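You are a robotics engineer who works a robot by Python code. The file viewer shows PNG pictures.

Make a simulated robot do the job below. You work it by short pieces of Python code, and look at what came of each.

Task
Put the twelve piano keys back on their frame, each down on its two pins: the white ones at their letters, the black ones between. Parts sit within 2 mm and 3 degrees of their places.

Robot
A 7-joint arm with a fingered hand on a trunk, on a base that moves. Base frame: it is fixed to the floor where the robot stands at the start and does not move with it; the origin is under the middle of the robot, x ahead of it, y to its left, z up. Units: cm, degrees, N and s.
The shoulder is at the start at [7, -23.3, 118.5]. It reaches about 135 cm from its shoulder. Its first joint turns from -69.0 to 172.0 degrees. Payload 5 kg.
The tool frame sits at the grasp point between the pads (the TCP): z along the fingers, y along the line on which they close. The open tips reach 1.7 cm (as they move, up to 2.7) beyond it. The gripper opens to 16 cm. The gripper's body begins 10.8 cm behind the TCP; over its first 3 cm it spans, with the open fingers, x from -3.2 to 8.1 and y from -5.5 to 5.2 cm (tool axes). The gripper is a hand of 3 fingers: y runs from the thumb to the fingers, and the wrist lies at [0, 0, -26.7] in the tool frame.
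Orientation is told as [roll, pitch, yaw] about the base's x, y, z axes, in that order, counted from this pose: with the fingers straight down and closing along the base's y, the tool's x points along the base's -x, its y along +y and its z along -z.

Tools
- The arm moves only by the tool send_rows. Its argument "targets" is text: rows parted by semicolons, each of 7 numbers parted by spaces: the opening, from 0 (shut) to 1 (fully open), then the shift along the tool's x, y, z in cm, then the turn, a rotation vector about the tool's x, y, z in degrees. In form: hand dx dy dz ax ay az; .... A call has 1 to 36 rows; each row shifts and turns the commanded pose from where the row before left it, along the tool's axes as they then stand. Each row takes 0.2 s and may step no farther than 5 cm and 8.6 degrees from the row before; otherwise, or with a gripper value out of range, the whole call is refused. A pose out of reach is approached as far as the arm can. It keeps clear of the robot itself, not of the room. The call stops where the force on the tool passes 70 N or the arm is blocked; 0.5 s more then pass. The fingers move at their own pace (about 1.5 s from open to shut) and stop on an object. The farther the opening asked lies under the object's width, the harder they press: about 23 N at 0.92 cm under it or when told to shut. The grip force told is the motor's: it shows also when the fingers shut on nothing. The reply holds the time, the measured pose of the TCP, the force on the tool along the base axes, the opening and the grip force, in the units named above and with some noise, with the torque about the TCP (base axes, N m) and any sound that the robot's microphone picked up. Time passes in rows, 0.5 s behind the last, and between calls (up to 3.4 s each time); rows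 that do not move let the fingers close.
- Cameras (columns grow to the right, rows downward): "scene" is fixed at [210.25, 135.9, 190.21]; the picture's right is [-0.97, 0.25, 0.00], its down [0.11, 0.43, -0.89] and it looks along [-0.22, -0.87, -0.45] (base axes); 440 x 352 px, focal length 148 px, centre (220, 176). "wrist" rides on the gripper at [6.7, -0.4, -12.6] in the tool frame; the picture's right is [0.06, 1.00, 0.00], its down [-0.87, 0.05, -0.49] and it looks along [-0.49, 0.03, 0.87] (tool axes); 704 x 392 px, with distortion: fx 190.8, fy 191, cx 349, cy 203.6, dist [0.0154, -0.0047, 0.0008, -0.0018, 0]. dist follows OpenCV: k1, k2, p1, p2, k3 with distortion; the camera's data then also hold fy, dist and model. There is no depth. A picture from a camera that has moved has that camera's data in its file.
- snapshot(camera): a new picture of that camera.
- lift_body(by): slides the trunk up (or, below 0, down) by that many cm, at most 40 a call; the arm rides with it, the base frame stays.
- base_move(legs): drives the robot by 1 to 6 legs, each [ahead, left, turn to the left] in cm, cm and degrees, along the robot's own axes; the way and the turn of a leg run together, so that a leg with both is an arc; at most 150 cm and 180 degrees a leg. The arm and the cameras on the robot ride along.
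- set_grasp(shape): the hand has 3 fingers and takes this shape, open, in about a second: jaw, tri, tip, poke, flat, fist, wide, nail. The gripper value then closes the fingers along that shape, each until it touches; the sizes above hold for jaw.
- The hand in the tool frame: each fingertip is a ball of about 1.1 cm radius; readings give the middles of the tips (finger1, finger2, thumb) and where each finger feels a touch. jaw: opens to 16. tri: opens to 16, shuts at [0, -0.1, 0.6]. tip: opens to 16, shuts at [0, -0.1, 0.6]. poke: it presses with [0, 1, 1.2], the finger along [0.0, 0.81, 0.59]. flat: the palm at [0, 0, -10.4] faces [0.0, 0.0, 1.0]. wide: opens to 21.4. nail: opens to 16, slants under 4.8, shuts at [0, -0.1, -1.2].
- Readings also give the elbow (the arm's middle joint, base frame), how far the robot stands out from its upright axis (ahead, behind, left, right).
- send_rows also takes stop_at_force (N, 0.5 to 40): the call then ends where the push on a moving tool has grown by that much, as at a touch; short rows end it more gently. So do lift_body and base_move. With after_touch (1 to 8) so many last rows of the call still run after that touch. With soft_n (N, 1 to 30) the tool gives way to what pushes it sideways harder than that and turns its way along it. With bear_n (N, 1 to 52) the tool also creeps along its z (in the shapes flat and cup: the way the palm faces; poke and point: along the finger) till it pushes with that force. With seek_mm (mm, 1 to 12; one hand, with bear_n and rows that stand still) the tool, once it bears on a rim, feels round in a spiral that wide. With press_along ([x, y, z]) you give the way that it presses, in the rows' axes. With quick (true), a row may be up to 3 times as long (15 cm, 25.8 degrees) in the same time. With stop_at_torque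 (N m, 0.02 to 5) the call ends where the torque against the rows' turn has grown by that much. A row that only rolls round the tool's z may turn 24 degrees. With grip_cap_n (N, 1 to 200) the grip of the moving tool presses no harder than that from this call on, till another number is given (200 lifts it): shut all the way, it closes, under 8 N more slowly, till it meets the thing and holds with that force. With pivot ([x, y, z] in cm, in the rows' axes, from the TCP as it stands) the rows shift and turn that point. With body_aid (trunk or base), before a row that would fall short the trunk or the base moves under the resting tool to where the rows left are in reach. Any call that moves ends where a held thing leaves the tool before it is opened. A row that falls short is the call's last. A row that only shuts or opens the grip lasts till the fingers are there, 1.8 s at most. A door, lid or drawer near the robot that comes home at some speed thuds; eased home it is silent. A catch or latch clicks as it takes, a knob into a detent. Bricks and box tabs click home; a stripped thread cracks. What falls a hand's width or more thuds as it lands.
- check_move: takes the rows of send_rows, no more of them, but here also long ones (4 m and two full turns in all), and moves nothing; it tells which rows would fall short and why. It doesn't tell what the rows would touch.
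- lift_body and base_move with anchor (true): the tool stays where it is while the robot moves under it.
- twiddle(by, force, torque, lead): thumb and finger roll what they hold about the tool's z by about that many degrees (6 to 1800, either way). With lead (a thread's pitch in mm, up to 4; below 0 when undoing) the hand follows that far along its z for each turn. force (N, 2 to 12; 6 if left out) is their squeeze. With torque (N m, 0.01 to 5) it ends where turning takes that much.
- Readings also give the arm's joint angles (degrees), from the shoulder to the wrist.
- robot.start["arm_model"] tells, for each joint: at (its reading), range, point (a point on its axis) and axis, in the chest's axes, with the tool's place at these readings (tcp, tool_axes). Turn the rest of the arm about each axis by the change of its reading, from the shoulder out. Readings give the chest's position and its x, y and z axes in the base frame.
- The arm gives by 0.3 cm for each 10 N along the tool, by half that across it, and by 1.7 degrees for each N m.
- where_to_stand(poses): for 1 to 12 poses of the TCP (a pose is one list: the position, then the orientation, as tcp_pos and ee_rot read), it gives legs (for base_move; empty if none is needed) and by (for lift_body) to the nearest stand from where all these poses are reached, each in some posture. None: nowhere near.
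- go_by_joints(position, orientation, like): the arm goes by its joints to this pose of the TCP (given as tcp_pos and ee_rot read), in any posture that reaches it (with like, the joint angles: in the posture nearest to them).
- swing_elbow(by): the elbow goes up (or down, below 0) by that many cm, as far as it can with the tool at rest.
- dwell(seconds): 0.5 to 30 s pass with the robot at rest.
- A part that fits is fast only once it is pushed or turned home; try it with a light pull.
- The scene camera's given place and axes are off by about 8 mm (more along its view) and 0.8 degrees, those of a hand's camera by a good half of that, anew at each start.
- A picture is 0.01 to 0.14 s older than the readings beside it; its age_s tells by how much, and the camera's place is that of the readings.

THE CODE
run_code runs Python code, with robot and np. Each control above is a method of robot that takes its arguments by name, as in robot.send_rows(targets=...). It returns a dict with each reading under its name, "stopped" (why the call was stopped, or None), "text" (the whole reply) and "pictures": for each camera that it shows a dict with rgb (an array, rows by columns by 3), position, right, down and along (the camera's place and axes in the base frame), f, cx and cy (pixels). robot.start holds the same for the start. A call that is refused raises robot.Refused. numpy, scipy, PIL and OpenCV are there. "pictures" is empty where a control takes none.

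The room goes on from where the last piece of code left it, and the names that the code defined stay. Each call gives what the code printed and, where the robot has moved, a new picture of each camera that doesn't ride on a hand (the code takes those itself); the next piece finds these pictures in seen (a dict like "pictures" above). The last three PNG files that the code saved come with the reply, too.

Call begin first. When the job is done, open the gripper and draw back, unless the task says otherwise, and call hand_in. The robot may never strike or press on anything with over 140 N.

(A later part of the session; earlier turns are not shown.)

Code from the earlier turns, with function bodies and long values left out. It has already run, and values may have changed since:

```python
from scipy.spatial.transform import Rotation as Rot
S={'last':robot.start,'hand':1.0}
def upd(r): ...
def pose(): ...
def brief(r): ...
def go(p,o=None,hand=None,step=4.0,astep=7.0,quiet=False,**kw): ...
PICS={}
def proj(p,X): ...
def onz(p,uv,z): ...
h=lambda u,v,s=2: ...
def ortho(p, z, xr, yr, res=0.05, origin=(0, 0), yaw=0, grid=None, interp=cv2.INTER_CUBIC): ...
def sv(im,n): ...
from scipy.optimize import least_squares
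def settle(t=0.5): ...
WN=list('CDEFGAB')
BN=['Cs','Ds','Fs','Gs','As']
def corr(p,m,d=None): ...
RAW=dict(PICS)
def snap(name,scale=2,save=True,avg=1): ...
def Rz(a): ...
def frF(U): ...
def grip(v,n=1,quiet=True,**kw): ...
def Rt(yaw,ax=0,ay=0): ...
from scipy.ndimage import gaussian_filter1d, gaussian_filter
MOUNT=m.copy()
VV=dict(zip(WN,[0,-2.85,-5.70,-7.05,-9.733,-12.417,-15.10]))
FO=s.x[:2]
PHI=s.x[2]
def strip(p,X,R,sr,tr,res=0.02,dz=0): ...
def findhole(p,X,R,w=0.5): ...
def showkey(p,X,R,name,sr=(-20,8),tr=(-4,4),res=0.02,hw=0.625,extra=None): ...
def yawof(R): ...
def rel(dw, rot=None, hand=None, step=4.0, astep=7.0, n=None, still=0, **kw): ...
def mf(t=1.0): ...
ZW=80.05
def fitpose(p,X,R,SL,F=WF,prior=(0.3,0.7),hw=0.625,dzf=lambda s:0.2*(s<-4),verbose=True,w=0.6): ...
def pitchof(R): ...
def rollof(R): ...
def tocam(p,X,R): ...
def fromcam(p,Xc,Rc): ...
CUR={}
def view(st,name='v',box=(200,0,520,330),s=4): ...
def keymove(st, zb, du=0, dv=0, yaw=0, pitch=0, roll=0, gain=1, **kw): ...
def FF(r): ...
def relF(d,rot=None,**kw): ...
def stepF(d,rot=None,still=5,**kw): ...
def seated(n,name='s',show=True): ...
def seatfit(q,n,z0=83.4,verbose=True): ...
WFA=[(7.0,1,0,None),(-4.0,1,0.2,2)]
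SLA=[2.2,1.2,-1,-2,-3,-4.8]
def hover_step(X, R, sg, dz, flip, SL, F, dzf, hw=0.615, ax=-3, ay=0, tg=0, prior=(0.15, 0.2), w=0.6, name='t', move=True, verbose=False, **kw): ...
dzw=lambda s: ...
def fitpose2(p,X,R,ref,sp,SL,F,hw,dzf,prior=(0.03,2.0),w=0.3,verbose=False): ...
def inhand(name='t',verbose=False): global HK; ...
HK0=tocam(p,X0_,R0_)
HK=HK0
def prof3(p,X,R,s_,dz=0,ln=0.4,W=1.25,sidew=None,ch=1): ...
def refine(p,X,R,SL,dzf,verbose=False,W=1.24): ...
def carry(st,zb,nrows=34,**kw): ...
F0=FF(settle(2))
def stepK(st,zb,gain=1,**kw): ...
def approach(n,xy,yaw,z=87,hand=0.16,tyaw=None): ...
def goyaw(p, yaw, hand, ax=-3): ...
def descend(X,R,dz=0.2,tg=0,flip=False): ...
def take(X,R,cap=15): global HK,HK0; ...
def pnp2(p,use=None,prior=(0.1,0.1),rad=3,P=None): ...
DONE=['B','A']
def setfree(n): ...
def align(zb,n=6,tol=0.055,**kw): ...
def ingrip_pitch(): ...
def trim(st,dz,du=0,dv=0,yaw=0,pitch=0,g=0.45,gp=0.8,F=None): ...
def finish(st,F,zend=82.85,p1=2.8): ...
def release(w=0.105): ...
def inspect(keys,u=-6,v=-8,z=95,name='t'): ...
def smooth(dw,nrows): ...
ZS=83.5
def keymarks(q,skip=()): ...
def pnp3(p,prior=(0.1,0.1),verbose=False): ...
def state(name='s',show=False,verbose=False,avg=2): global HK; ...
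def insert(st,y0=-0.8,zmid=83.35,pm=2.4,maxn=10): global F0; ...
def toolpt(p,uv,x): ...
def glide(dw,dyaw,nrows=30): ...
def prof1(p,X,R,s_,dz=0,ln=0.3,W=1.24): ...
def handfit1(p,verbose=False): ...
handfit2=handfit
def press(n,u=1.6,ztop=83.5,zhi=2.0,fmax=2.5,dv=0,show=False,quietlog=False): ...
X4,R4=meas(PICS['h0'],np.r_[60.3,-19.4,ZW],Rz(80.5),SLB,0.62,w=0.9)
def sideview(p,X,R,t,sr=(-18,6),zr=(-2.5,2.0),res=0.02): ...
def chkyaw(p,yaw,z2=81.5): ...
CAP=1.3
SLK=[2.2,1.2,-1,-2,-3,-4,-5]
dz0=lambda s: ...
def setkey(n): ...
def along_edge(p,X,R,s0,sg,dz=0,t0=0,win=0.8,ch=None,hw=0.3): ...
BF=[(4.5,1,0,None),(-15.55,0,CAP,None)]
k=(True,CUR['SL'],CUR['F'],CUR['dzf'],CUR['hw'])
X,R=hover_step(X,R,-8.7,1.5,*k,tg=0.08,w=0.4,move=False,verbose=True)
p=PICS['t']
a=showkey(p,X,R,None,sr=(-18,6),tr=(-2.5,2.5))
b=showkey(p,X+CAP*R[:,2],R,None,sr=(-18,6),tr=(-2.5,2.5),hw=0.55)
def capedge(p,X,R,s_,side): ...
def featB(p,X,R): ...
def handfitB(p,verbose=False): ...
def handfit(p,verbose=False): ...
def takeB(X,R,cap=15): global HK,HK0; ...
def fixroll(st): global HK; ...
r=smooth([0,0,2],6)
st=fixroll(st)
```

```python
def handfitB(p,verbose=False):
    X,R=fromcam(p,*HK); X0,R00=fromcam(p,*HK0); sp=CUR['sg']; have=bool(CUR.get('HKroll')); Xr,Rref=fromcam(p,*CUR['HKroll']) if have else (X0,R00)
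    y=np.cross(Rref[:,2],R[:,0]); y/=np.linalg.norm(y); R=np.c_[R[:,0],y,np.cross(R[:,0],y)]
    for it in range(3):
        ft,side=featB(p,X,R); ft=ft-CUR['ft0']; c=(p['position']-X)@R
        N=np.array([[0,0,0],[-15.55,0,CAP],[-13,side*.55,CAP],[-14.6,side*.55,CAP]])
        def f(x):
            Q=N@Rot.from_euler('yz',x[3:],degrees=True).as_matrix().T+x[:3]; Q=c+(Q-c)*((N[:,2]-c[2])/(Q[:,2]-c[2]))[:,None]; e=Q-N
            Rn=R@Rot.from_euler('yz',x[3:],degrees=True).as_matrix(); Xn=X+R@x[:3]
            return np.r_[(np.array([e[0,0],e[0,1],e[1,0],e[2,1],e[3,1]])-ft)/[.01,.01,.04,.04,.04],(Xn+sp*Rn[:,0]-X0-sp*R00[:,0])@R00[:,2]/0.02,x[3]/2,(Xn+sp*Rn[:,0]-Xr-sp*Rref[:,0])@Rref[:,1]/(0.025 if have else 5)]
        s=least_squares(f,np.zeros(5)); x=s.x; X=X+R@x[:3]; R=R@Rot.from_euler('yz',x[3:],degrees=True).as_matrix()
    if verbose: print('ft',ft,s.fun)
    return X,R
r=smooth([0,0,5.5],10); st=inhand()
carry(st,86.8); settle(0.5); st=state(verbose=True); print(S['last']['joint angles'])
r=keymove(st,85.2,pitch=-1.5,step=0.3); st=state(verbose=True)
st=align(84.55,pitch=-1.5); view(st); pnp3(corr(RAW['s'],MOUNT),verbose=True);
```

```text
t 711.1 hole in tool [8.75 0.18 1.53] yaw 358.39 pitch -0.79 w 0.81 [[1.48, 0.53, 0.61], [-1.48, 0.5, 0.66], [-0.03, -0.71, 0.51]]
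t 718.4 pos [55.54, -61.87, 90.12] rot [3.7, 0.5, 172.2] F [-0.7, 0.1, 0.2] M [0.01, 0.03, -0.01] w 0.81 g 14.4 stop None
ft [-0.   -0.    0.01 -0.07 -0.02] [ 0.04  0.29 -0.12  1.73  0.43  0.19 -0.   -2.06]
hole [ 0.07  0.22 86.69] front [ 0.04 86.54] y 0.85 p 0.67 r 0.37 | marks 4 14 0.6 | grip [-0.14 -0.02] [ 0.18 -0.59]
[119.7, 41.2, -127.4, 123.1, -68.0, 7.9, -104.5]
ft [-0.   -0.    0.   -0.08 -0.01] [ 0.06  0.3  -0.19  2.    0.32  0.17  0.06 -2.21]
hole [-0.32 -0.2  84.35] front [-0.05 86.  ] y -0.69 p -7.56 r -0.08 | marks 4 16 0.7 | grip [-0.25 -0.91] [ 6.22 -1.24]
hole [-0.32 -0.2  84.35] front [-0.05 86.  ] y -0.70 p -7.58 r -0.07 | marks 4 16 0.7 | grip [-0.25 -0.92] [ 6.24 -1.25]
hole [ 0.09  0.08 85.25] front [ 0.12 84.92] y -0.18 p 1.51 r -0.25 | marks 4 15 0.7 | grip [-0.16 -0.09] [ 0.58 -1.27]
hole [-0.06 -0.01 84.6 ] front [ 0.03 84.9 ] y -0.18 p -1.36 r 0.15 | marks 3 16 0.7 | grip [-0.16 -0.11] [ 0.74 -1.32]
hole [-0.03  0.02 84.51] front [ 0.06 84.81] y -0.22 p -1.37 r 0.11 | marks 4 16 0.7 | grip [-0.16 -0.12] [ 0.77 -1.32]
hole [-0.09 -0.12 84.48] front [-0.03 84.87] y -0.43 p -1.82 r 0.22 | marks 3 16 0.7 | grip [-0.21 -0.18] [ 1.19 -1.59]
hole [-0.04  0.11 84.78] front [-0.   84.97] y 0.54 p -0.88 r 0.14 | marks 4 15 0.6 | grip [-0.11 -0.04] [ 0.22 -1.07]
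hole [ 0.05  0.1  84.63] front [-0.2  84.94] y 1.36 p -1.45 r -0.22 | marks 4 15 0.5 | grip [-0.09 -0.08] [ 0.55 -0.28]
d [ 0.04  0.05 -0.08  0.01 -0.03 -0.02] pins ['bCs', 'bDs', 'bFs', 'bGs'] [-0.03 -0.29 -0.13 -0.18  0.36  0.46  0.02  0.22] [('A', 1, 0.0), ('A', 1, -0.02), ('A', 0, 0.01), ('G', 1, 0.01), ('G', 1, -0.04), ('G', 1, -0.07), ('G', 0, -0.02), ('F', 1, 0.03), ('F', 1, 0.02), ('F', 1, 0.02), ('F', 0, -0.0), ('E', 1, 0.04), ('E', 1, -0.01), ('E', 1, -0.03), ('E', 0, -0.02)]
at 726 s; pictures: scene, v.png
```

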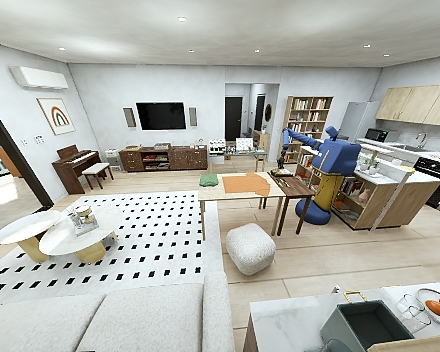

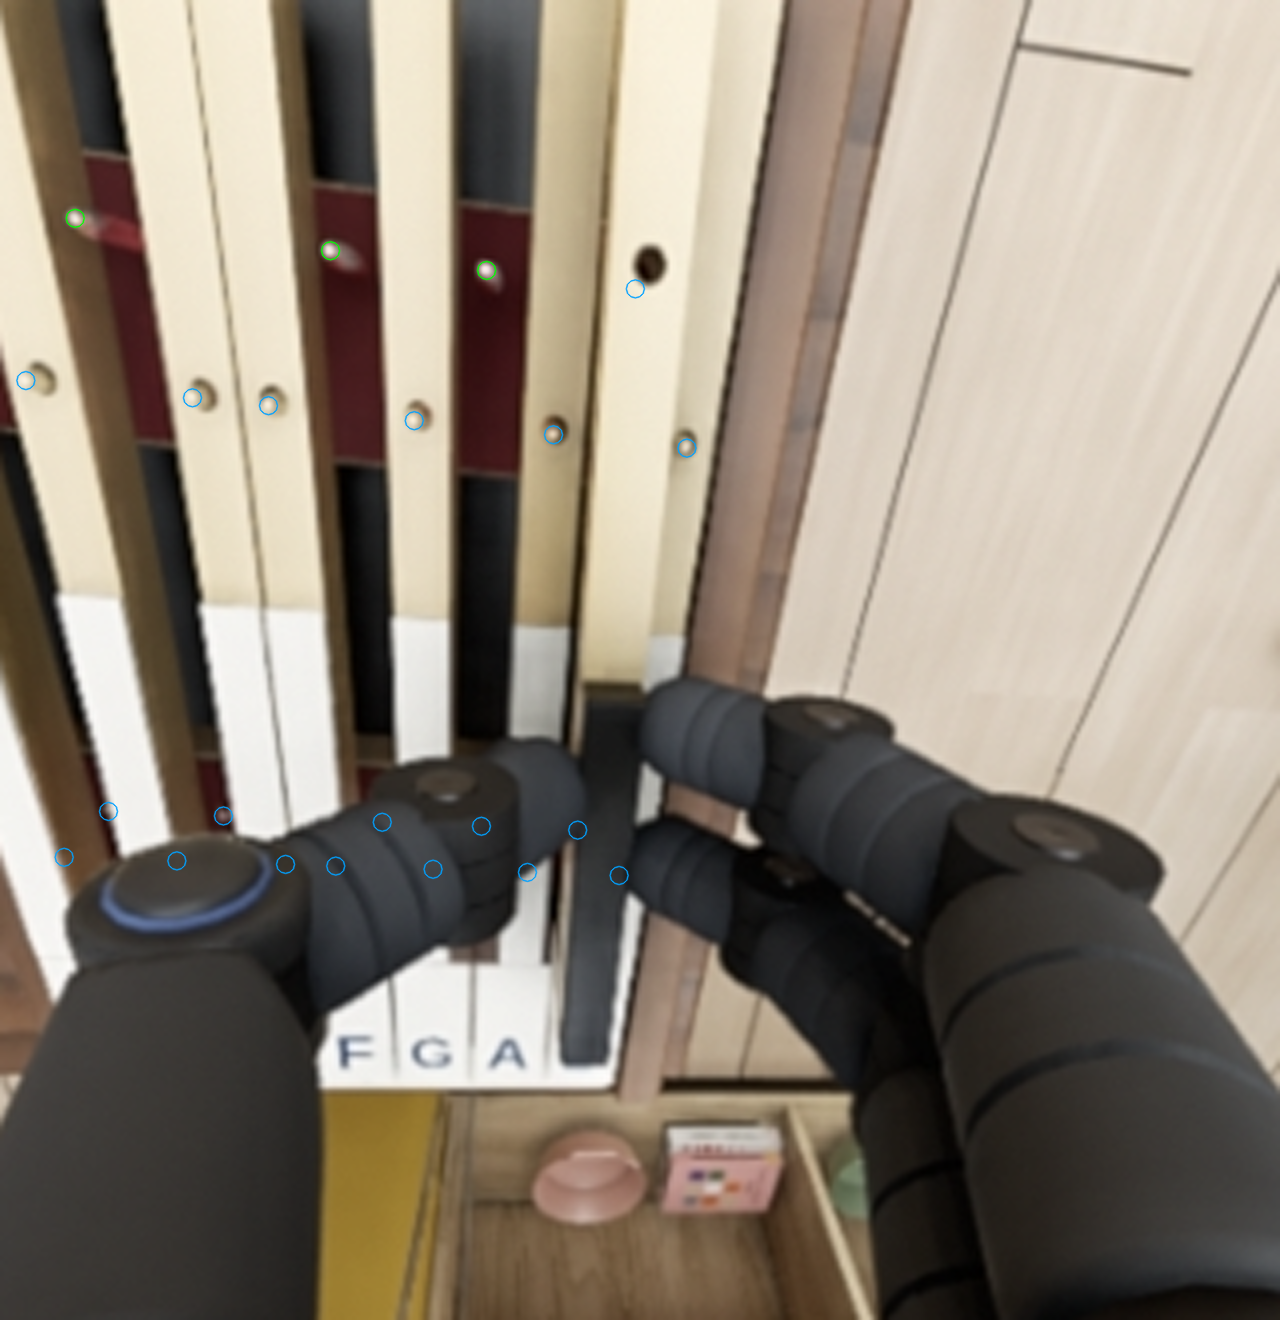

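```python
def sedge(p,X,R,s_,t0,sg,dz,ln=0.4,win=0.17):
    # sg=+1: brighter toward +t ; returns edge position and strength
    im,ss,ts=strip(p,X,R,(s_-ln,s_+ln),(t0-0.5,t0+0.5),dz=dz); g=im.astype(float)[...,1].mean(0)
    gr=-sg*gaussian_filter1d(g,1.5,order=1); y=np.where(np.abs(ts-t0)<win,gr,-1e9); i=y.argmax()
    if y[i]<1.5: return np.nan
    wv=np.clip(gr-0.6*y[i],0,None)*(np.abs(ts-ts[i])<0.12); return wv@ts/wv.sum()-t0
SW=(-2,-4,-5.6); SC=(-12.8,-13.7,-14.6)
def featB(p,X,R):
    s0,t0,dia,cc=findhole(p,X,R,0.3); side=-np.sign((p['position']-X)@R[:,1])
    im,ss,ts=strip(p,X,R,(-16.5,-14.6),(-0.3,0.3),dz=CAP); g=im.astype(float).mean(1); gr=gaussian_filter1d(g[:,0],2,order=1)
    y=np.where(np.abs(ss+15.55)<0.3,gr,-1e9); i=y.argmax(); fe=np.nan
    if y[i]>0.8 and abs(ss[i]+15.55)<0.27: wv=np.clip(gr-0.6*y[i],0,None)*(np.abs(ss-ss[i])<0.3); fe=wv@ss/wv.sum()+15.55
    return np.array([s0,t0,fe]+[sedge(p,X,R,s_,-side*0.62,side,0) for s_ in SW]+[sedge(p,X,R,s_,side*0.56,side,CAP) for s_ in SC]),side
def handfitB(p,verbose=False):
    X,R=fromcam(p,*HK); X0,R00=fromcam(p,*HK0); sp=CUR['sg']; have=bool(CUR.get('HKroll')); Xr,Rref=fromcam(p,*CUR['HKroll']) if have else (X0,R00)
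    y=np.cross(Rref[:,2],R[:,0]); y/=np.linalg.norm(y); R=np.c_[R[:,0],y,np.cross(R[:,0],y)]
    s0,t0,_,_=findhole(p,X,R,0.35); X=X+s0*R[:,0]+t0*R[:,1]; R=R@Rz(np.degrees(t0/9))
    for it in range(3):
        ft,side=featB(p,X,R); ft=ft-CUR['ft0']; c=(p['position']-X)@R; ok=np.isfinite(ft)
        N=np.array([[0,0,0],[-15.55,0,CAP]]+[[s_,-side*.62,0] for s_ in SW]+[[s_,side*.56,CAP] for s_ in SC])
        def f(x):
            Q=N@Rot.from_euler('yz',x[3:],degrees=True).as_matrix().T+x[:3]; Q=c+(Q-c)*((N[:,2]-c[2])/(Q[:,2]-c[2]))[:,None]; e=Q-N
            Rn=R@Rot.from_euler('yz',x[3:],degrees=True).as_matrix(); Xn=X+R@x[:3]
            return np.r_[((np.r_[e[0,0],e[0,1],e[1,0],e[2:,1]]-ft)/np.r_[.01,.01,.05,[.025]*3,[.04]*3])[ok],(Xn+sp*Rn[:,0]-X0-sp*R00[:,0])@R00[:,2]/0.02,np.degrees(Rn[:,0]@Rref[:,2])/0.7]
        s=least_squares(f,np.zeros(5),loss='soft_l1'); x=s.x; X=X+R@x[:3]; R=R@Rot.from_euler('yz',x[3:],degrees=True).as_matrix()
    if verbose: print('ft',ft)
    return X,R
def calB(p):
    X,R=fromcam(p,*CUR['HKroll']); f=featB(p,X,R)[0]; print('ft0',f); f[:2]=0; CUR['ft0']=np.where(np.isfinite(f),f,0); CUR['ft0'][6:]=np.clip(CUR['ft0'][6:],-0.03,0.03)
calB(PICS['g1']); HK=CUR['HKroll']
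st=state(verbose=True); st=state(verbose=True)
q,X,R=st['p'],st['X'],st['R']; a=showkey(q,X,R,None,sr=(-18,4),tr=(-2.5,2.5)); b=showkey(q,X+CAP*R[:,2],R,None,sr=(-18,4),tr=(-2.5,2.5),hw=0.56); sv(np.vstack([a,b]),'k')
```

```text
ft0 [ 0.   -0.01 -0.    0.01  0.02  0.03 -0.03 -0.03 -0.03]
ft [ 0.   -0.01 -0.02  0.03  0.02  0.02 -0.01 -0.01 -0.01]
hole [ 0.05  0.1  84.64] front [-0.02 84.94] y 0.57 p -1.36 r -0.24 | marks 4 15 0.5 | grip [-0.09 -0.07] [ 0.48 -1.08]
ft [ 0.   -0.01 -0.02  0.03  0.02  0.03 -0.01 -0.01 -0.01]
hole [ 0.05  0.1  84.64] front [-0.02 84.94] y 0.57 p -1.37 r -0.24 | marks 4 15 0.5 | grip [-0.09 -0.07] [ 0.49 -1.08]
at 726 s; pictures: k.png
```

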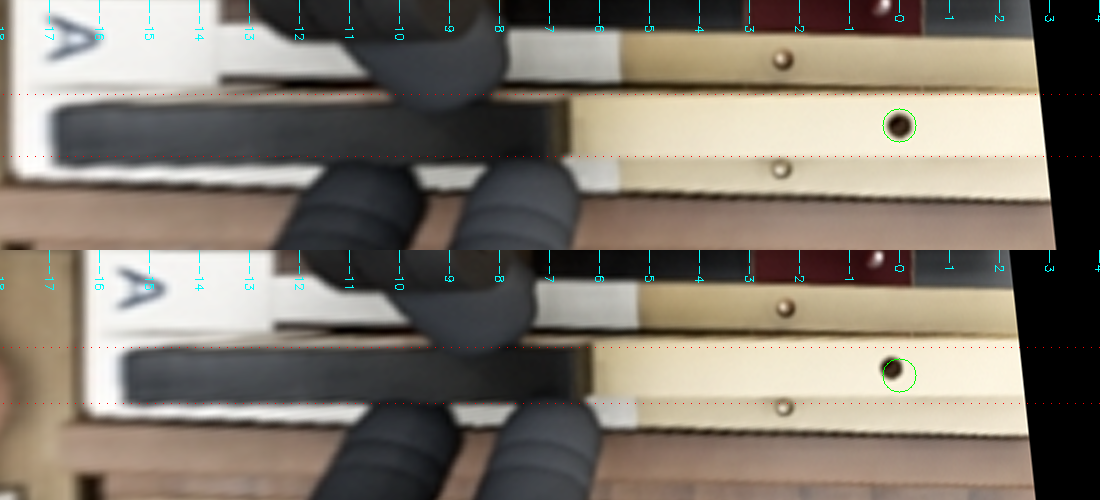

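```python
def insertB(st,zend,maxn=20):
    global F0
    F0=FF(settle(2)); F=None; ip0=ingrip_pitch()
    for i in range(maxn):
        z=st['b'][2]
        if z<zend+0.07: return st,F,True
        zn=max(z-0.2,zend)
        st,F=trim(st,zn-z,yaw=0,pitch=np.interp(zn,[82.6,83.25],[0.7,-1.5]),F=F,g=0.35,gp=0.5)
        if F[2]>1.4 or np.abs(F[:2]).max()>3 or abs(ingrip_pitch()-ip0)>1.1: print('HALT'); return st,F,False
    return st,F,False
st=align(84.5,pitch=-1.5)
st,F,ok=insertB(st,82.2); view(st); print(ok)
```

```text
hole [ 0.05  0.1  84.64] front [-0.02 84.94] y 0.57 p -1.36 r -0.24 | marks 4 15 0.5 | grip [-0.09 -0.07] [ 0.48 -1.08]
hole [ 0.04 -0.04 84.56] front [-0.05 84.9 ] y 0.03 p -1.54 r -0.23 | marks 4 16 0.6 | grip [-0.09 -0.1 ] [ 0.72 -1.11]
F [ 0.01  0.09 -0.23]   hole [ 0.06 -0.01 84.38] front [-0.03 84.61] y 0.07 p -1.03 r -0.19 | marks 4 15 0.6 | grip [-0.08 -0.01] [ 0.09 -1.01]
F [ 0.28 -0.02 -0.14]   hole [ 0.01 -0.05 84.13] front [-0.06 84.57] y 0.06 p -2.01 r -0.12 | marks 3 15 0.6 | grip [-0.09 -0.09] [ 0.63 -1.09]
F [-0.14 -0.12 -0.24]   hole [ 0.08 -0.04 83.89] front [-0.07 84.1 ] y 0.13 p -0.96 r -0.06 | marks 3 16 0.5 | grip [-0.08 -0.  ] [ 0.01 -1.03]
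F [ 0.12  0.01 -0.16]   hole [-0.06  0.08 83.76] front [ 0.07 84.02] y 0.06 p -1.22 r -0.11 | marks 3 13 0.6 | grip [-0.1  -0.03] [ 0.19 -1.06]
F [ 0.36 -0.43  0.02]   hole [-0.06  0.06 83.36] front [ 0.12 83.72] y -0.25 p -1.64 r 0.07 | marks 3 12 0.5 | grip [-0.15 -0.02] [ 0.16 -1.37]
F [-0.22  0.06  0.26]   hole [ 0.02  0.01 83.41] front [-0.01 83.51] y 0.10 p -0.45 r 0.07 | marks 3 12 0.6 | grip [-0.11  0.16] [-1.06 -1.08]
HALT
False
at 738 s; pictures: scene, v.png
```

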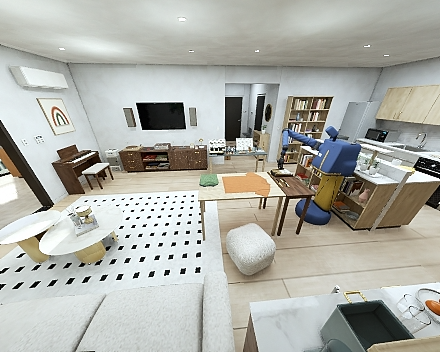

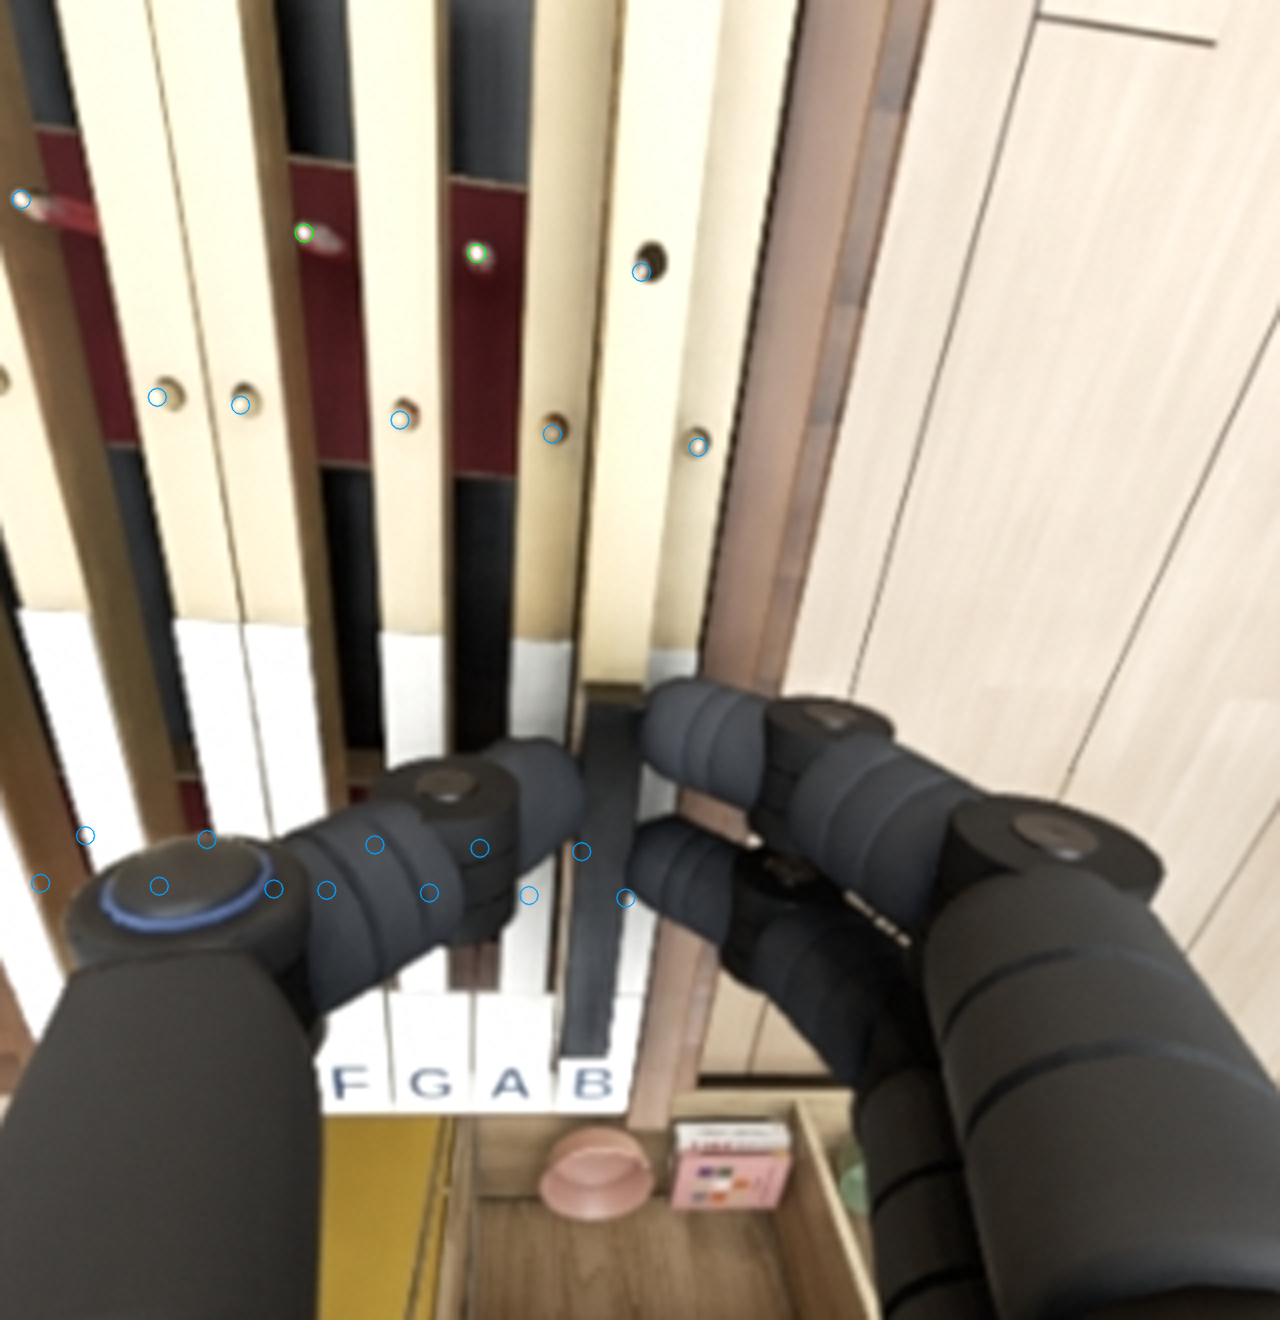

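```python
st,F=stepF([0,-0.06,0.03])
st,F=stepF([0,0,-0.15])
st,F=stepF([0,0,-0.15])
q,X,R=st['p'],st['X'],st['R']; a=showkey(q,X,R,None,sr=(-18,4),tr=(-2.5,2.5)); b=showkey(q,X+CAP*R[:,2],R,None,sr=(-18,4),tr=(-2.5,2.5),hw=0.56); sv(np.vstack([a,b]),'k')
```

```text
F [0.   0.06 0.13] M [ 0.   -0.09 -0.01] 
hole [ 0.02  0.01 83.4 ] front [-0.01 83.5 ] y 0.11 p -0.47 r 0.07 | marks 3 12 0.6 | grip [-0.1   0.15] [-1.03 -1.07]
F [-0.27  0.23  0.19] M [-0.    0.01 -0.03] 
hole [ 0.05 -0.01 83.22] front [-0.02 83.48] y 0.06 p -1.21 r -0.07 | marks 2 13 0.5 | grip [-0.11 -0.02] [ 0.17 -1.12]
F [-0.22 -0.16 -0.17] M [-0.05  0.04 -0.01] 
hole [ 0.05 -0.   83.02] front [-0.02 83.29] y 0.08 p -1.24 r 0.00 | marks 3 12 0.5 | grip [-0.13 -0.02] [ 0.15 -1.05]
at 742 s; pictures: scene, k.png
```

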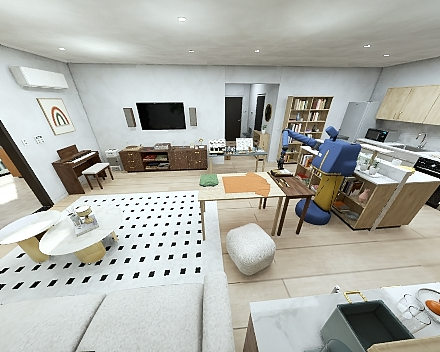

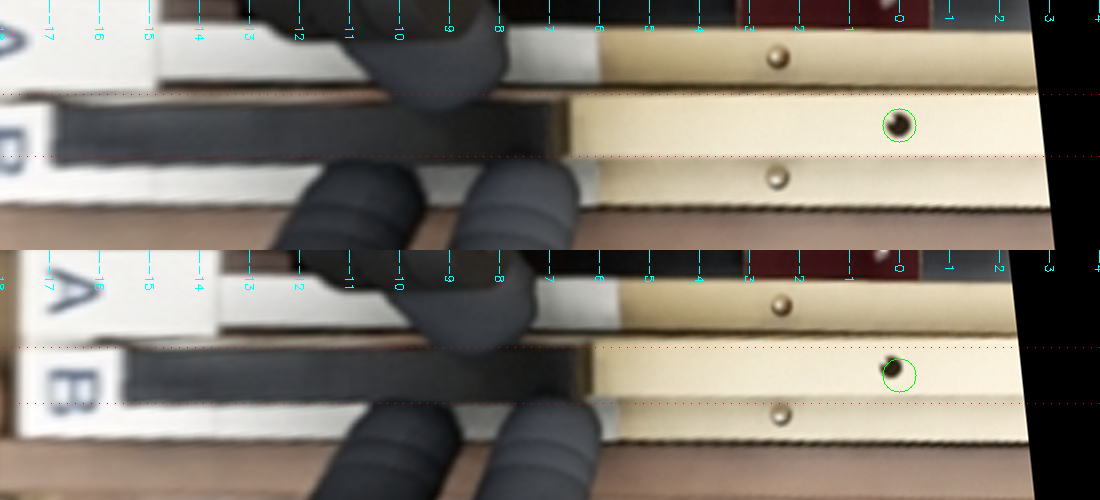

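```python
def insertB(st,zend,maxn=20,ip0=None,newF=True):
    global F0
    if newF: F0=FF(settle(2))
    F=None; ip0=ingrip_pitch() if ip0 is None else ip0
    for i in range(maxn):
        z=st['b'][2]
        if z<zend+0.07: return st,F,True
        zn=max(z-0.2,zend)
        st,F=trim(st,zn-z,yaw=0,pitch=np.interp(zn,[82.6,83.25],[0.5,-1.5]),F=F,g=0.35 if z>83.3 else 0.15,gp=0.4)
        if F[2]>1.4 or np.abs(F[:2]).max()>3 or abs(ingrip_pitch()-ip0)>1.8: print('HALT'); return st,F,False
    return st,F,False
st,F,ok=insertB(st,82.15,newF=False); view(st); print(ok,S['last'].get('touch'))
```

```text
F [-0.74  0.17 -0.45]   hole [ 0.05 -0.05 82.8 ] front [-0.09 83.02] y 0.18 p -1.01 r 0.06 | marks 4 15 0.7 | grip [-0.11 -0.04] [ 0.29 -0.9 ]
F [-0.91 -0.09  0.26]   hole [ 0.06 -0.04 82.66] front [-0.06 82.68] y 0.09 p -0.10 r 0.06 | marks 3 12 0.5 | grip [-0.14  0.03] [-0.23 -1.05]
F [ 0.09  0.5  -0.13]   hole [-0.   -0.06 82.53] front [-0.09 82.44] y 0.14 p 0.41 r 0.15 | marks 3 14 0.6 | grip [-0.14  0.03] [-0.22 -1.04]
F [-0.07  0.22  2.03]   hole [-0.01 -0.05 82.27] front [-0.04 82.25] y -0.05 p 0.06 r 0.19 | marks 3 14 0.6 | grip [-0.18 -0.01] [ 0.08 -1.2 ]
HALT
False [[1.49, 0.55, 0.52], [-1.47, 0.5, 0.58], [-0.06, -0.78, 0.68]]
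at 749 s; pictures: scene, v.png
```

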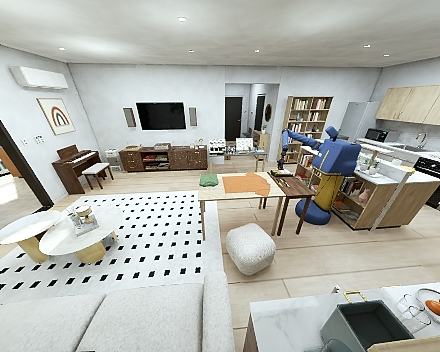

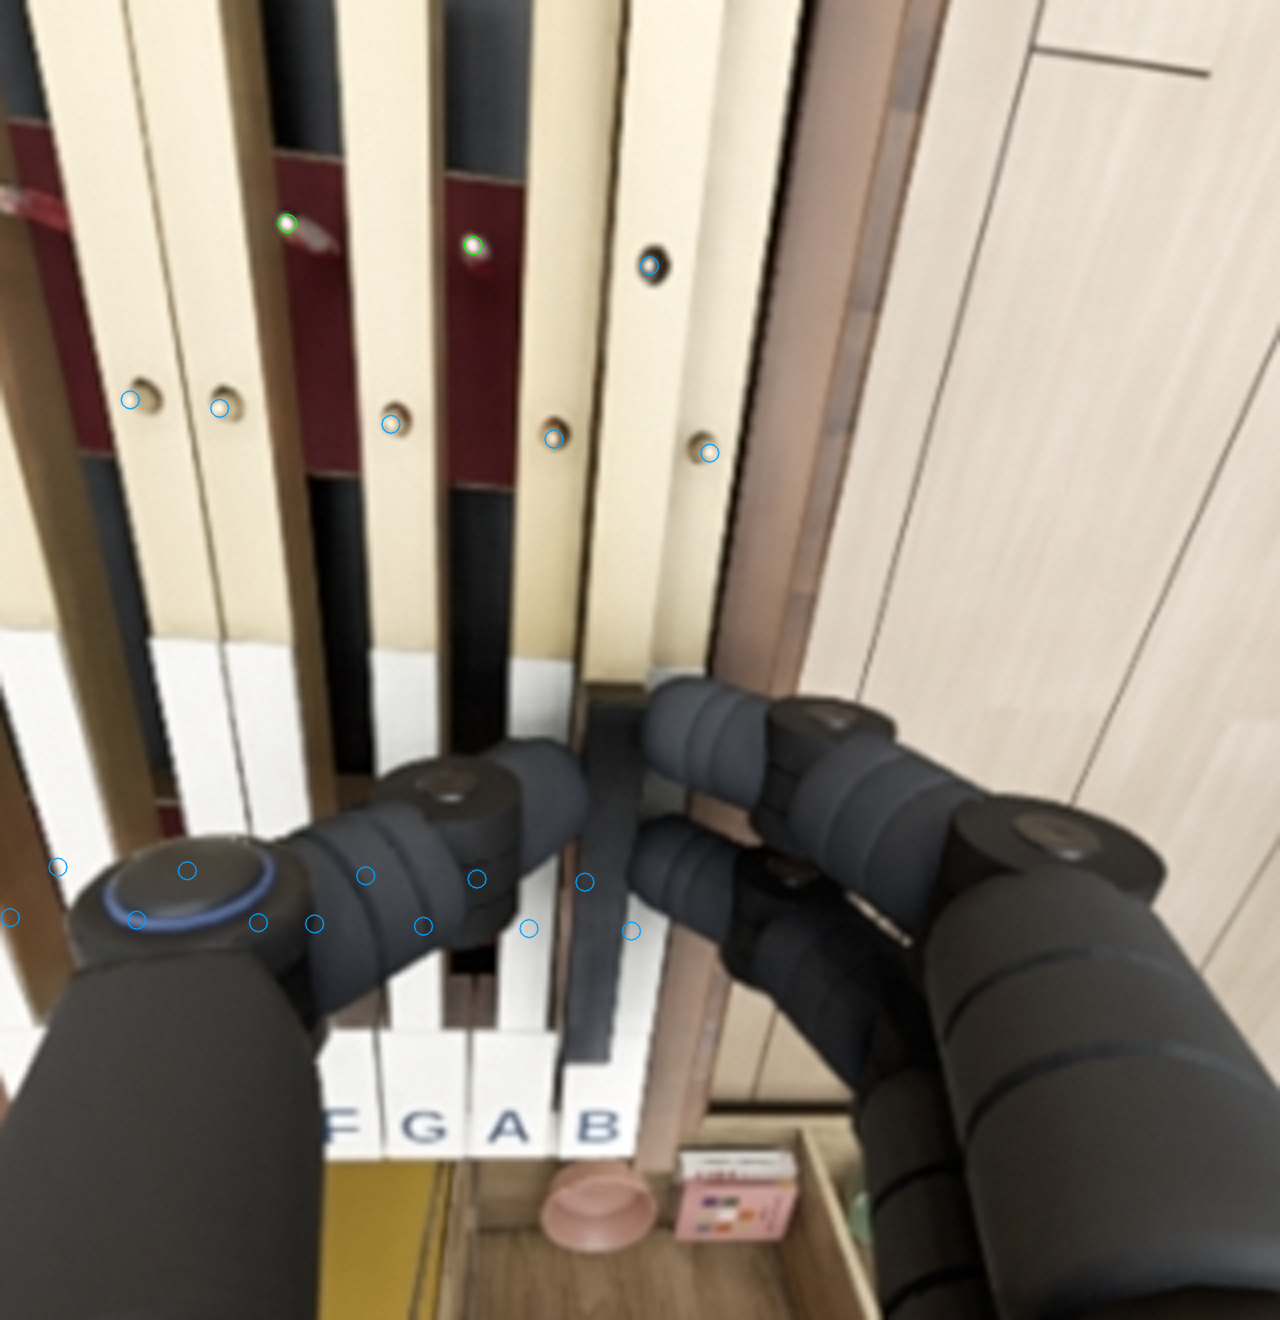

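```python
st,F=stepF([0,0.02,0.05])
release(0.1)
def inspectB(name='t',u=-7.5,v=-9,z=91):
    S['R']=None; p0,_=pose()
    if p0[2]<88: go([p0[0],p0[1],89],None,quiet=True)
    go(frF([u,v,z]),Rt(PHI+180),hand=0.9,quiet=True); settle(0.7)
    p=snap(name,save=False,avg=2); q,ii,e=pnp3(p); PICS[name]=q
    for n in DONE:
        if n in BN:
            X=frF([2.5,VV[n],ZS]);R=Rz(PHI); print(n,'back end',along_edge(q,X,R,4.5,1),'cap front',along_edge(q,X,R,-15.55,1,CAP,ch=0))
    sv(ortho(q,83.6,(-22,9),(-19,4),0.03,FO,PHI),'o1'); return q
q=inspectB(u=-5,v=-12,z=91)
```

```text
F [0.03 0.41 2.47] M [ 0.03 -0.   -0.04] 
hole [-0.01 -0.05 82.26] front [-0.04 82.25] y -0.08 p 0.04 r 0.19 | marks 3 14 0.6 | grip [-0.18 -0.01] [ 0.1  -1.22]
t 751.2 pos [55.48, -62.1, 85.8] rot [4.1, -0.2, 171.7] F [0.3, -1.3, 1.9] M [0.02, 0.0, 0.02] w 1.44 g 0.1 stop None
['touch: [-, -, [0.22, -2.1, 1.79]]']
As back end 4.518573320546096 cap front -15.71054628636827
at 755 s; pictures: scene, o1.png
```

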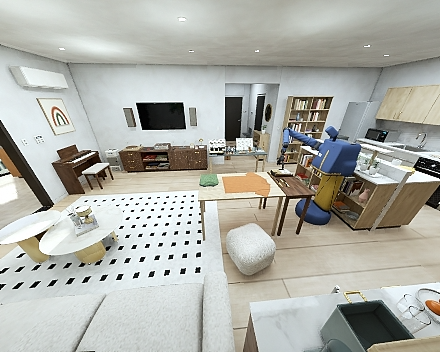

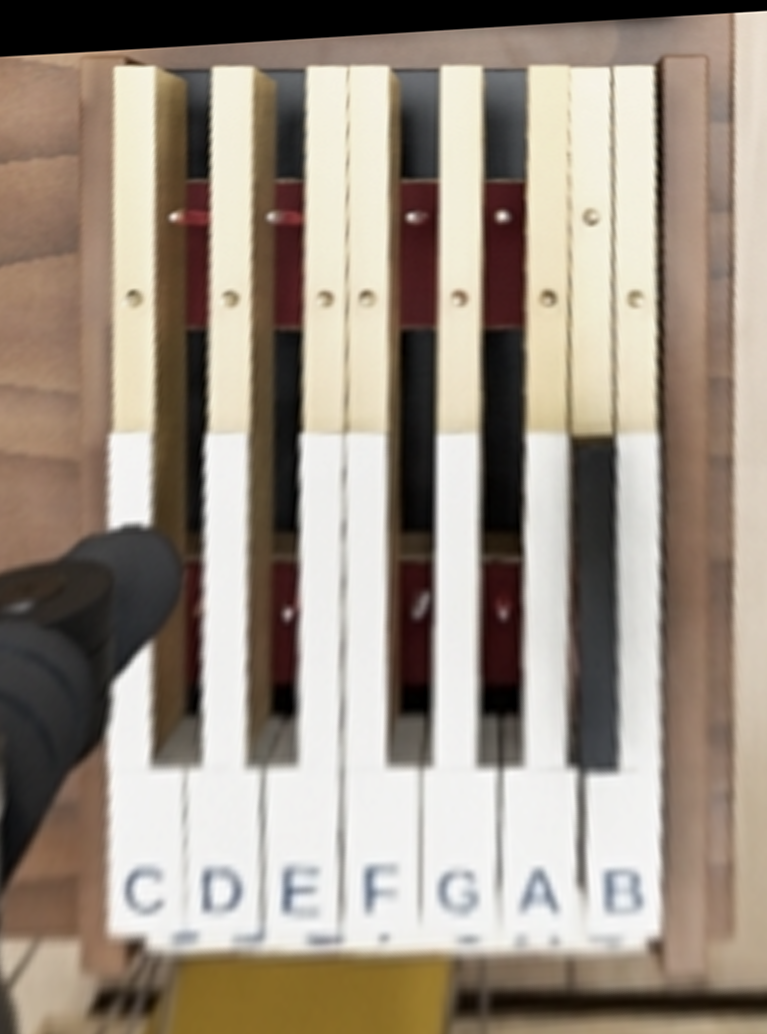

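```python
def descendB(X,R,tg=0.08,dz=1.5):
    k=(True,CUR['SL'],CUR['F'],CUR['dzf'],CUR['hw'])
    X,R=hover_step(X,R,CUR['sg'],dz+2.6,*k,tg=tg,step=1.0,w=0.4)
    X,R=hover_step(X,R,CUR['sg'],dz+1.9,*k,tg=tg,w=0.4)
    X,R=hover_step(X,R,CUR['sg'],dz,*k,tg=tg,step=0.4,stop_at_force=4,w=0.4)
    X,R=hover_step(X,R,CUR['sg'],dz,*k,tg=tg,w=0.4)
    X,R=hover_step(X,R,CUR['sg'],dz,*k,tg=tg,w=0.4,move=False,verbose=True); brief(S['last']); print(S['last'].get('touch'))
    return X,R
k1=onz(PICS['g1'],h(1171,168),ZW)[0]; k3=onz(PICS['g1'],h(951,132),ZW)[0]; print(k1,k3)
X,R=approach('Fs',k1[:2],80.4,tyaw=260.4,z=86); r=S['last']; print(r['joint angles'],r['elbow']); setfree('Fs'); snap('g0');
```

```text
[ 79.49 -22.33  80.05] [ 69.82 -20.14  80.05]
[ 79.35 -22.19  80.05] 81.21130785707963
[122.2, -5.5, -146.1, 91.7, -30.4, 27.3, -171.8] [48.68, -50.77, 150.9]
at 759 s; pictures: scene, k.png, g0.png
```

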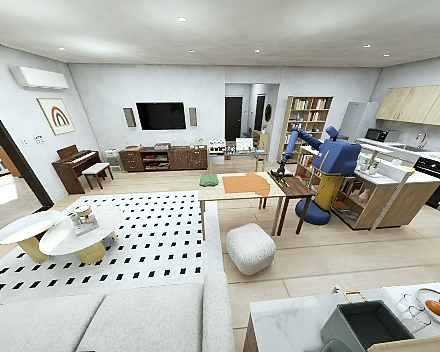

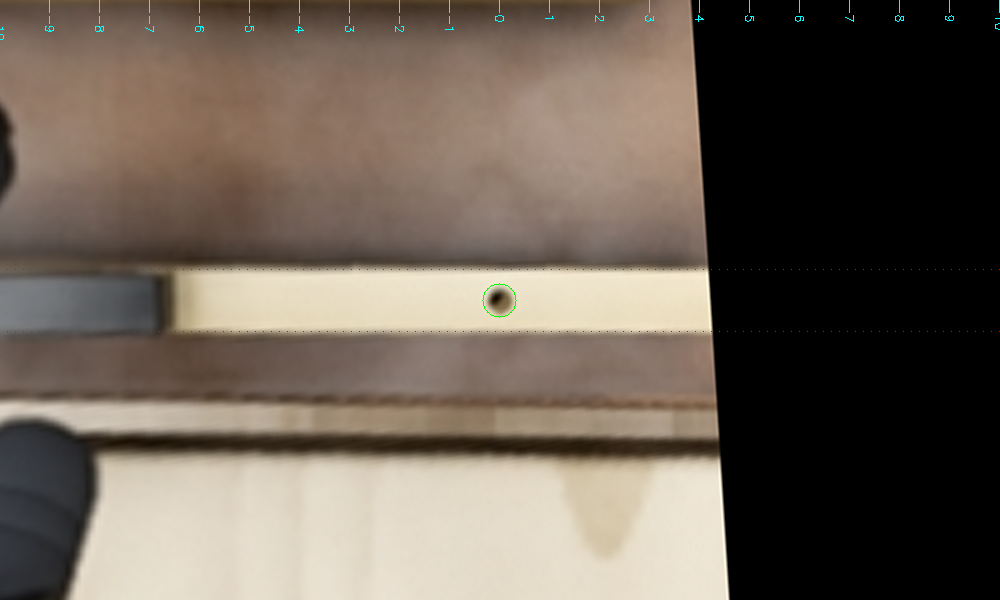

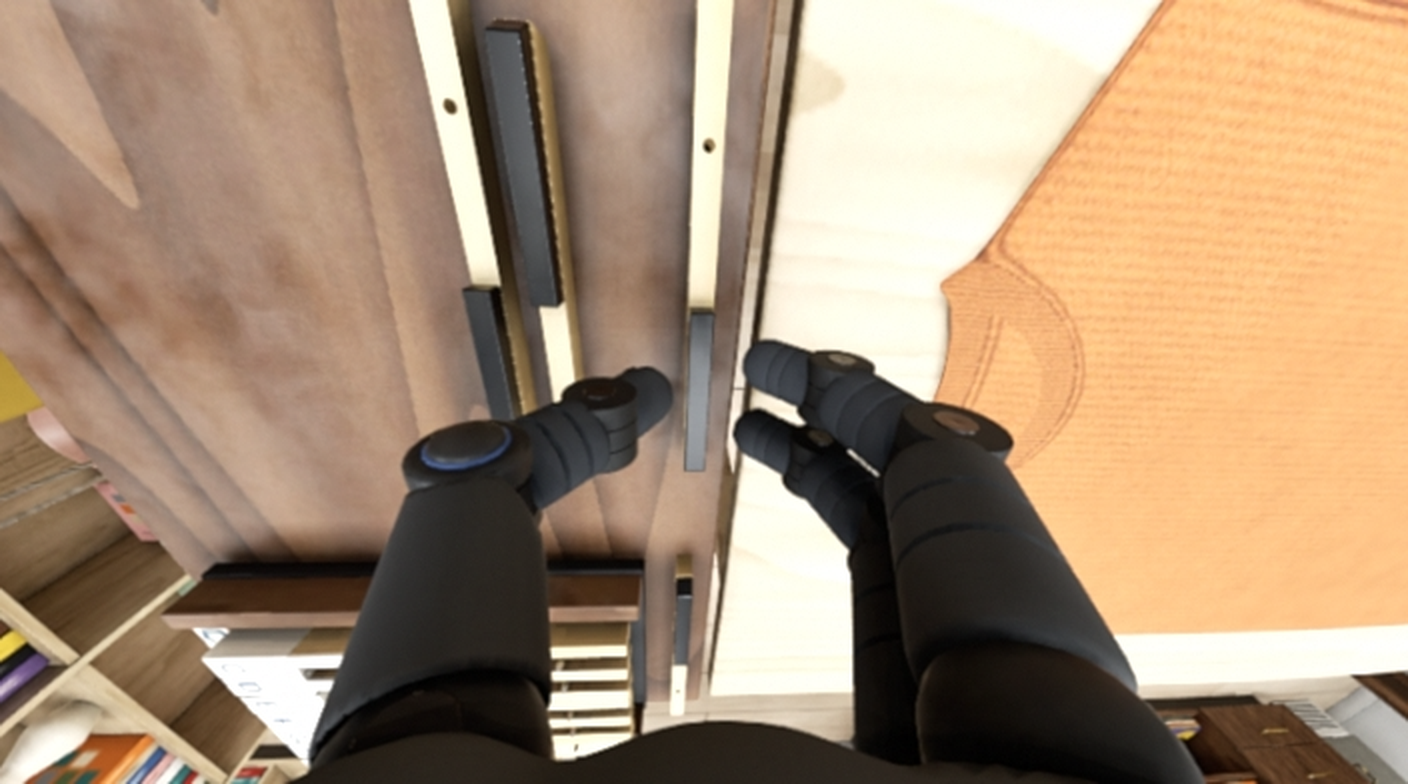

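```python
r=rel([0,0,3],step=1)
r=upd(robot.base_move(legs=[[0,-10,0]],anchor=True)); brief(r); print(r['joint angles'],r['robot x, y, heading'])
r=rel([0,0,-3],step=1,still=3); print(r['joint angles'])
X,R=descendB(X,R); print(S['last']['joint angles']); snap('g0');
```

```text
t 762.7 pos [77.93, -31.16, 88.9] rot [3.0, 0.2, -99.6] F [0.4, -0.3, 0.4] M [0.0, 0.0, 0.01] w 2.48 g 0.0 stop None
[122.0, -12.1, -142.1, 84.5, -33.0, 32.7, -168.6] [-5.45, -36.87, -8.7]
[119.1, -11.8, -141.6, 83.7, -34.5, 30.4, -169.8]
key [ 79.38 -22.2   80.1 ] yaw 81.33 pitch -0.02 move(key axes) [ 0.41  0.03 -1.68] turn [-0.13  0.02  0.81]
key [ 79.56 -22.18  80.01] yaw 81.19 pitch 0.02 move(key axes) [ 0.03  0.02 -0.51] turn [-0.19 -0.01  0.28]
key [ 79.33 -22.28  80.18] yaw 81.15 pitch -0.05 move(key axes) [ 0.04 -0.05 -1.94] turn [ 0.31 -0.38 -0.27]
key [ 79.39 -22.17  80.05] yaw 81.19 pitch -0.00 move(key axes) [-0.12 -0.04 -0.06] turn [-0.19  0.28 -0.31]
hole dia 0.43 contrast 203, line off 0.002, widths [1.24 1.24 1.25 1.26 1.26 1.25 1.26] res [-0.   -0.   -0.    0.    0.01 -0.   -0.  ]
along [0.0, np.float64(-15.55)] res [ 0.02 -0.09 -0.53  0.16]
key [ 79.24 -22.14  79.97] yaw 81.13 pitch 0.03 move(key axes) [-0.06  0.11 -0.01] turn [-0.24  0.22  0.22]
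t 769.3 pos [78.1, -30.58, 81.62] rot [3.2, 0.2, -99.2] F [0.1, 0.8, 0.2] M [0.02, 0.02, 0.03] w 2.48 g 0.1 stop None
None
[114.9, -11.9, -140.9, 82.0, -36.4, 27.4, -171.8]
at 769 s; pictures: scene, g0.png
```

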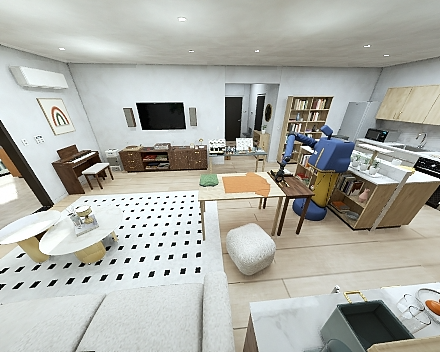

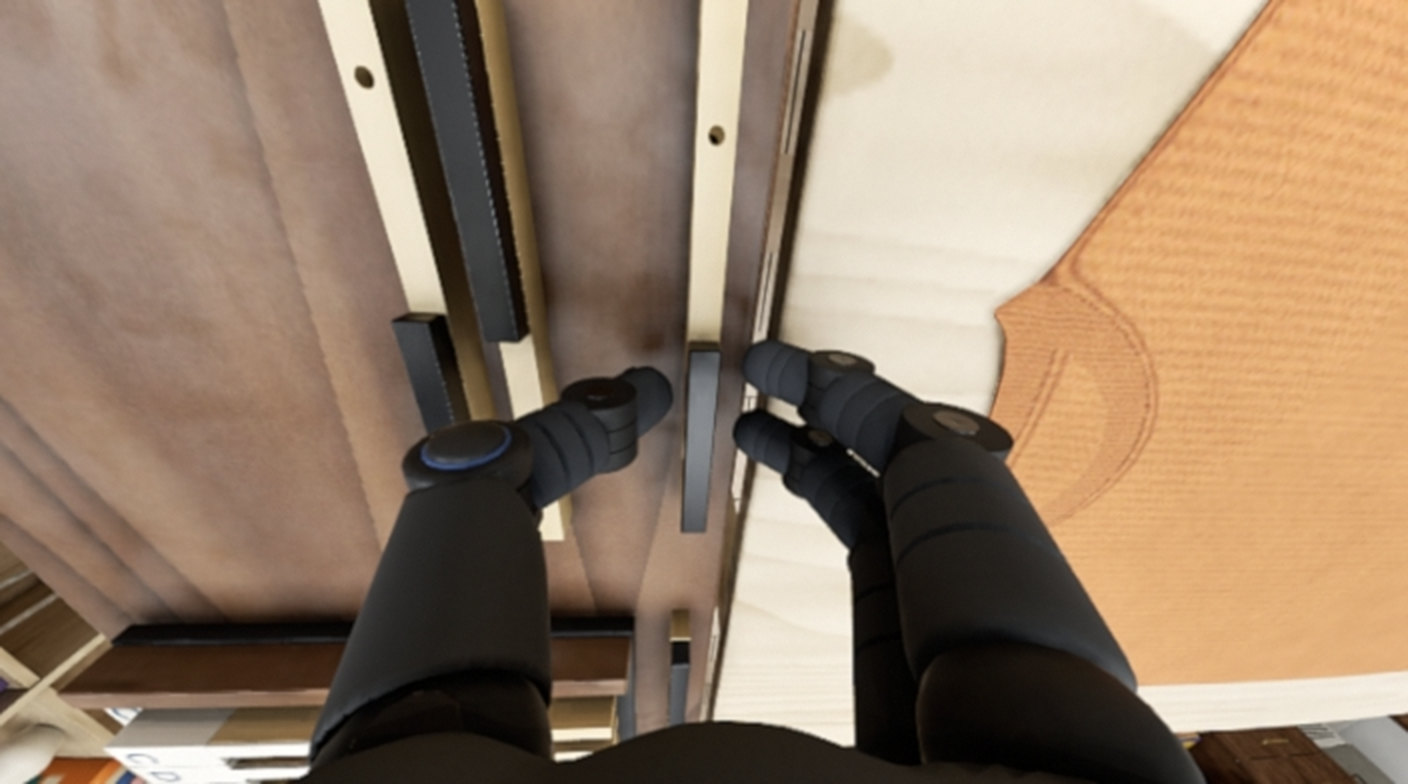

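```python
def takeB(X,R,cap=15):
    global HK,HK0
    p=PICS['t']; CUR['HKroll']=None; f=featB(p,X,R)[0]; print('ft0',f); f[:2]=0; CUR['ft0']=np.clip(np.where(np.isfinite(f),f,0),-0.04,0.04)
    HK0=HK=tocam(p,X,R)
    r=grip(0.0,3,grip_cap_n=cap); r=settle(0.5); st=inhand()
    r=rel([0,0,1.5],step=0.3,still=3); st=inhand(verbose=True); brief(r); return st
def fixroll(st):
    global HK
    X,R=refine(st['p'],st['X'],st['R'],[2,1.1,-1,-2,-3,-4,-5],dz0,True); CUR['HKroll']=HK=tocam(st['p'],X,R)
    print('wood yaw vs cap yaw',yawof(R)-yawof(st['R']),'roll',rollof(R)); calB(st['p']); return inhand()
st=takeB(X,R,cap=18)
r=smooth([0,0,7],10); st=inhand()
glide([-18,6,0],-30,nrows=16); st=inhand(); st=fixroll(st)
carry(st,86.6); settle(0.5); st=state(verbose=True); print(S['last']['joint angles'])
r=keymove(st,85.3,pitch=-1.5,step=0.3); st=state(verbose=True); view(st)
```

```text
ft0 [-0.   -0.    0.    0.01  0.01  0.01 -0.09 -0.07 -0.06]
t 771.4 hole in tool [ 8.66 -0.05  1.64] yaw 0.35 pitch -0.60 w 0.85 [[1.44, 0.6, 0.5], [-1.52, 0.55, 0.49], [0.04, -0.61, 0.51]]
ft [ 0.   -0.01 -0.04  0.01  0.03  0.07 -0.03 -0.02 -0.  ]
t 773.1 hole in tool [ 8.66 -0.05  1.64] yaw 0.31 pitch -0.65 w 0.85 [[1.39, 0.6, 0.5], [-1.46, 0.6, 0.58], [0.04, -0.59, 0.47]]
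t 773.1 pos [78.17, -30.69, 82.99] rot [3.2, 0.2, -99.2] F [0.5, 0.5, -0.7] M [-0.01, 0.0, -0.02] w 0.85 g 18.5 stop None
t 775.6 hole in tool [ 8.68 -0.02  1.66] yaw 359.46 pitch -0.82 w 0.85 [[1.53, 0.57, 0.41], [-1.49, 0.71, 0.54], [-0.04, -0.63, 0.51]]
t 779.4 pos [60.1, -24.82, 89.93] rot [3.2, -0.1, -129.1] F [-0.2, -0.6, -0.9] M [-0.02, 0.0, 0.03] w 0.86 g 18.1 stop None
t 779.4 hole in tool [8.66 0.03 1.7 ] yaw 359.76 pitch -1.49 w 0.86 [[1.38, 0.69, 0.57], [-1.48, 0.62, 0.51], [0.0, -0.56, 0.44]]
refine [0.02 0.02 0.02 0.02 0.03 0.03 0.02] a 0.018 dyaw -0.09 droll 0.15 [1.89 0.97 0.62 0.57 0.61 0.55 0.56]
wood yaw vs cap yaw -0.09027178556983273 roll 0.17531486630148738
ft0 [ 0.   -0.02 -0.06  0.    0.01 -0.01 -0.08 -0.07 -0.07]
t 779.4 hole in tool [8.67 0.02 1.71] yaw 359.77 pitch -1.52 w 0.86 [[1.38, 0.69, 0.57], [-1.48, 0.62, 0.51], [0.0, -0.56, 0.44]]
t 786.7 pos [56.31, -56.43, 90.14] rot [3.1, 1.5, 171.0] F [-0.2, -0.2, -0.7] M [-0.02, 0.01, 0.05] w 0.87 g 18.3 stop None
ft [ 0.    0.   -0.01 -0.   -0.02 -0.01  0.01  0.01  0.01]
hole [-0.06  0.29 86.68] front [ 0.19 86.67] y 0.46 p 0.02 r 0.26 | marks 4 19 0.8 | grip [-0.14 -0.18] [ 1.17 -0.25]
[121.5, 23.1, -128.4, 121.5, -58.0, 10.9, -87.8]
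ft [-0.   -0.02  0.01  0.11  0.09  0.1  -0.02 -0.02 -0.02]
hole [ 0.2  -0.09 85.4 ] front [-0.07 85.52] y -0.11 p -0.57 r -0.11 | marks 3 22 0.7 | grip [-0.12 -0.1 ] [ 0.67 -0.23]
at 789 s; pictures: scene, v.png
```

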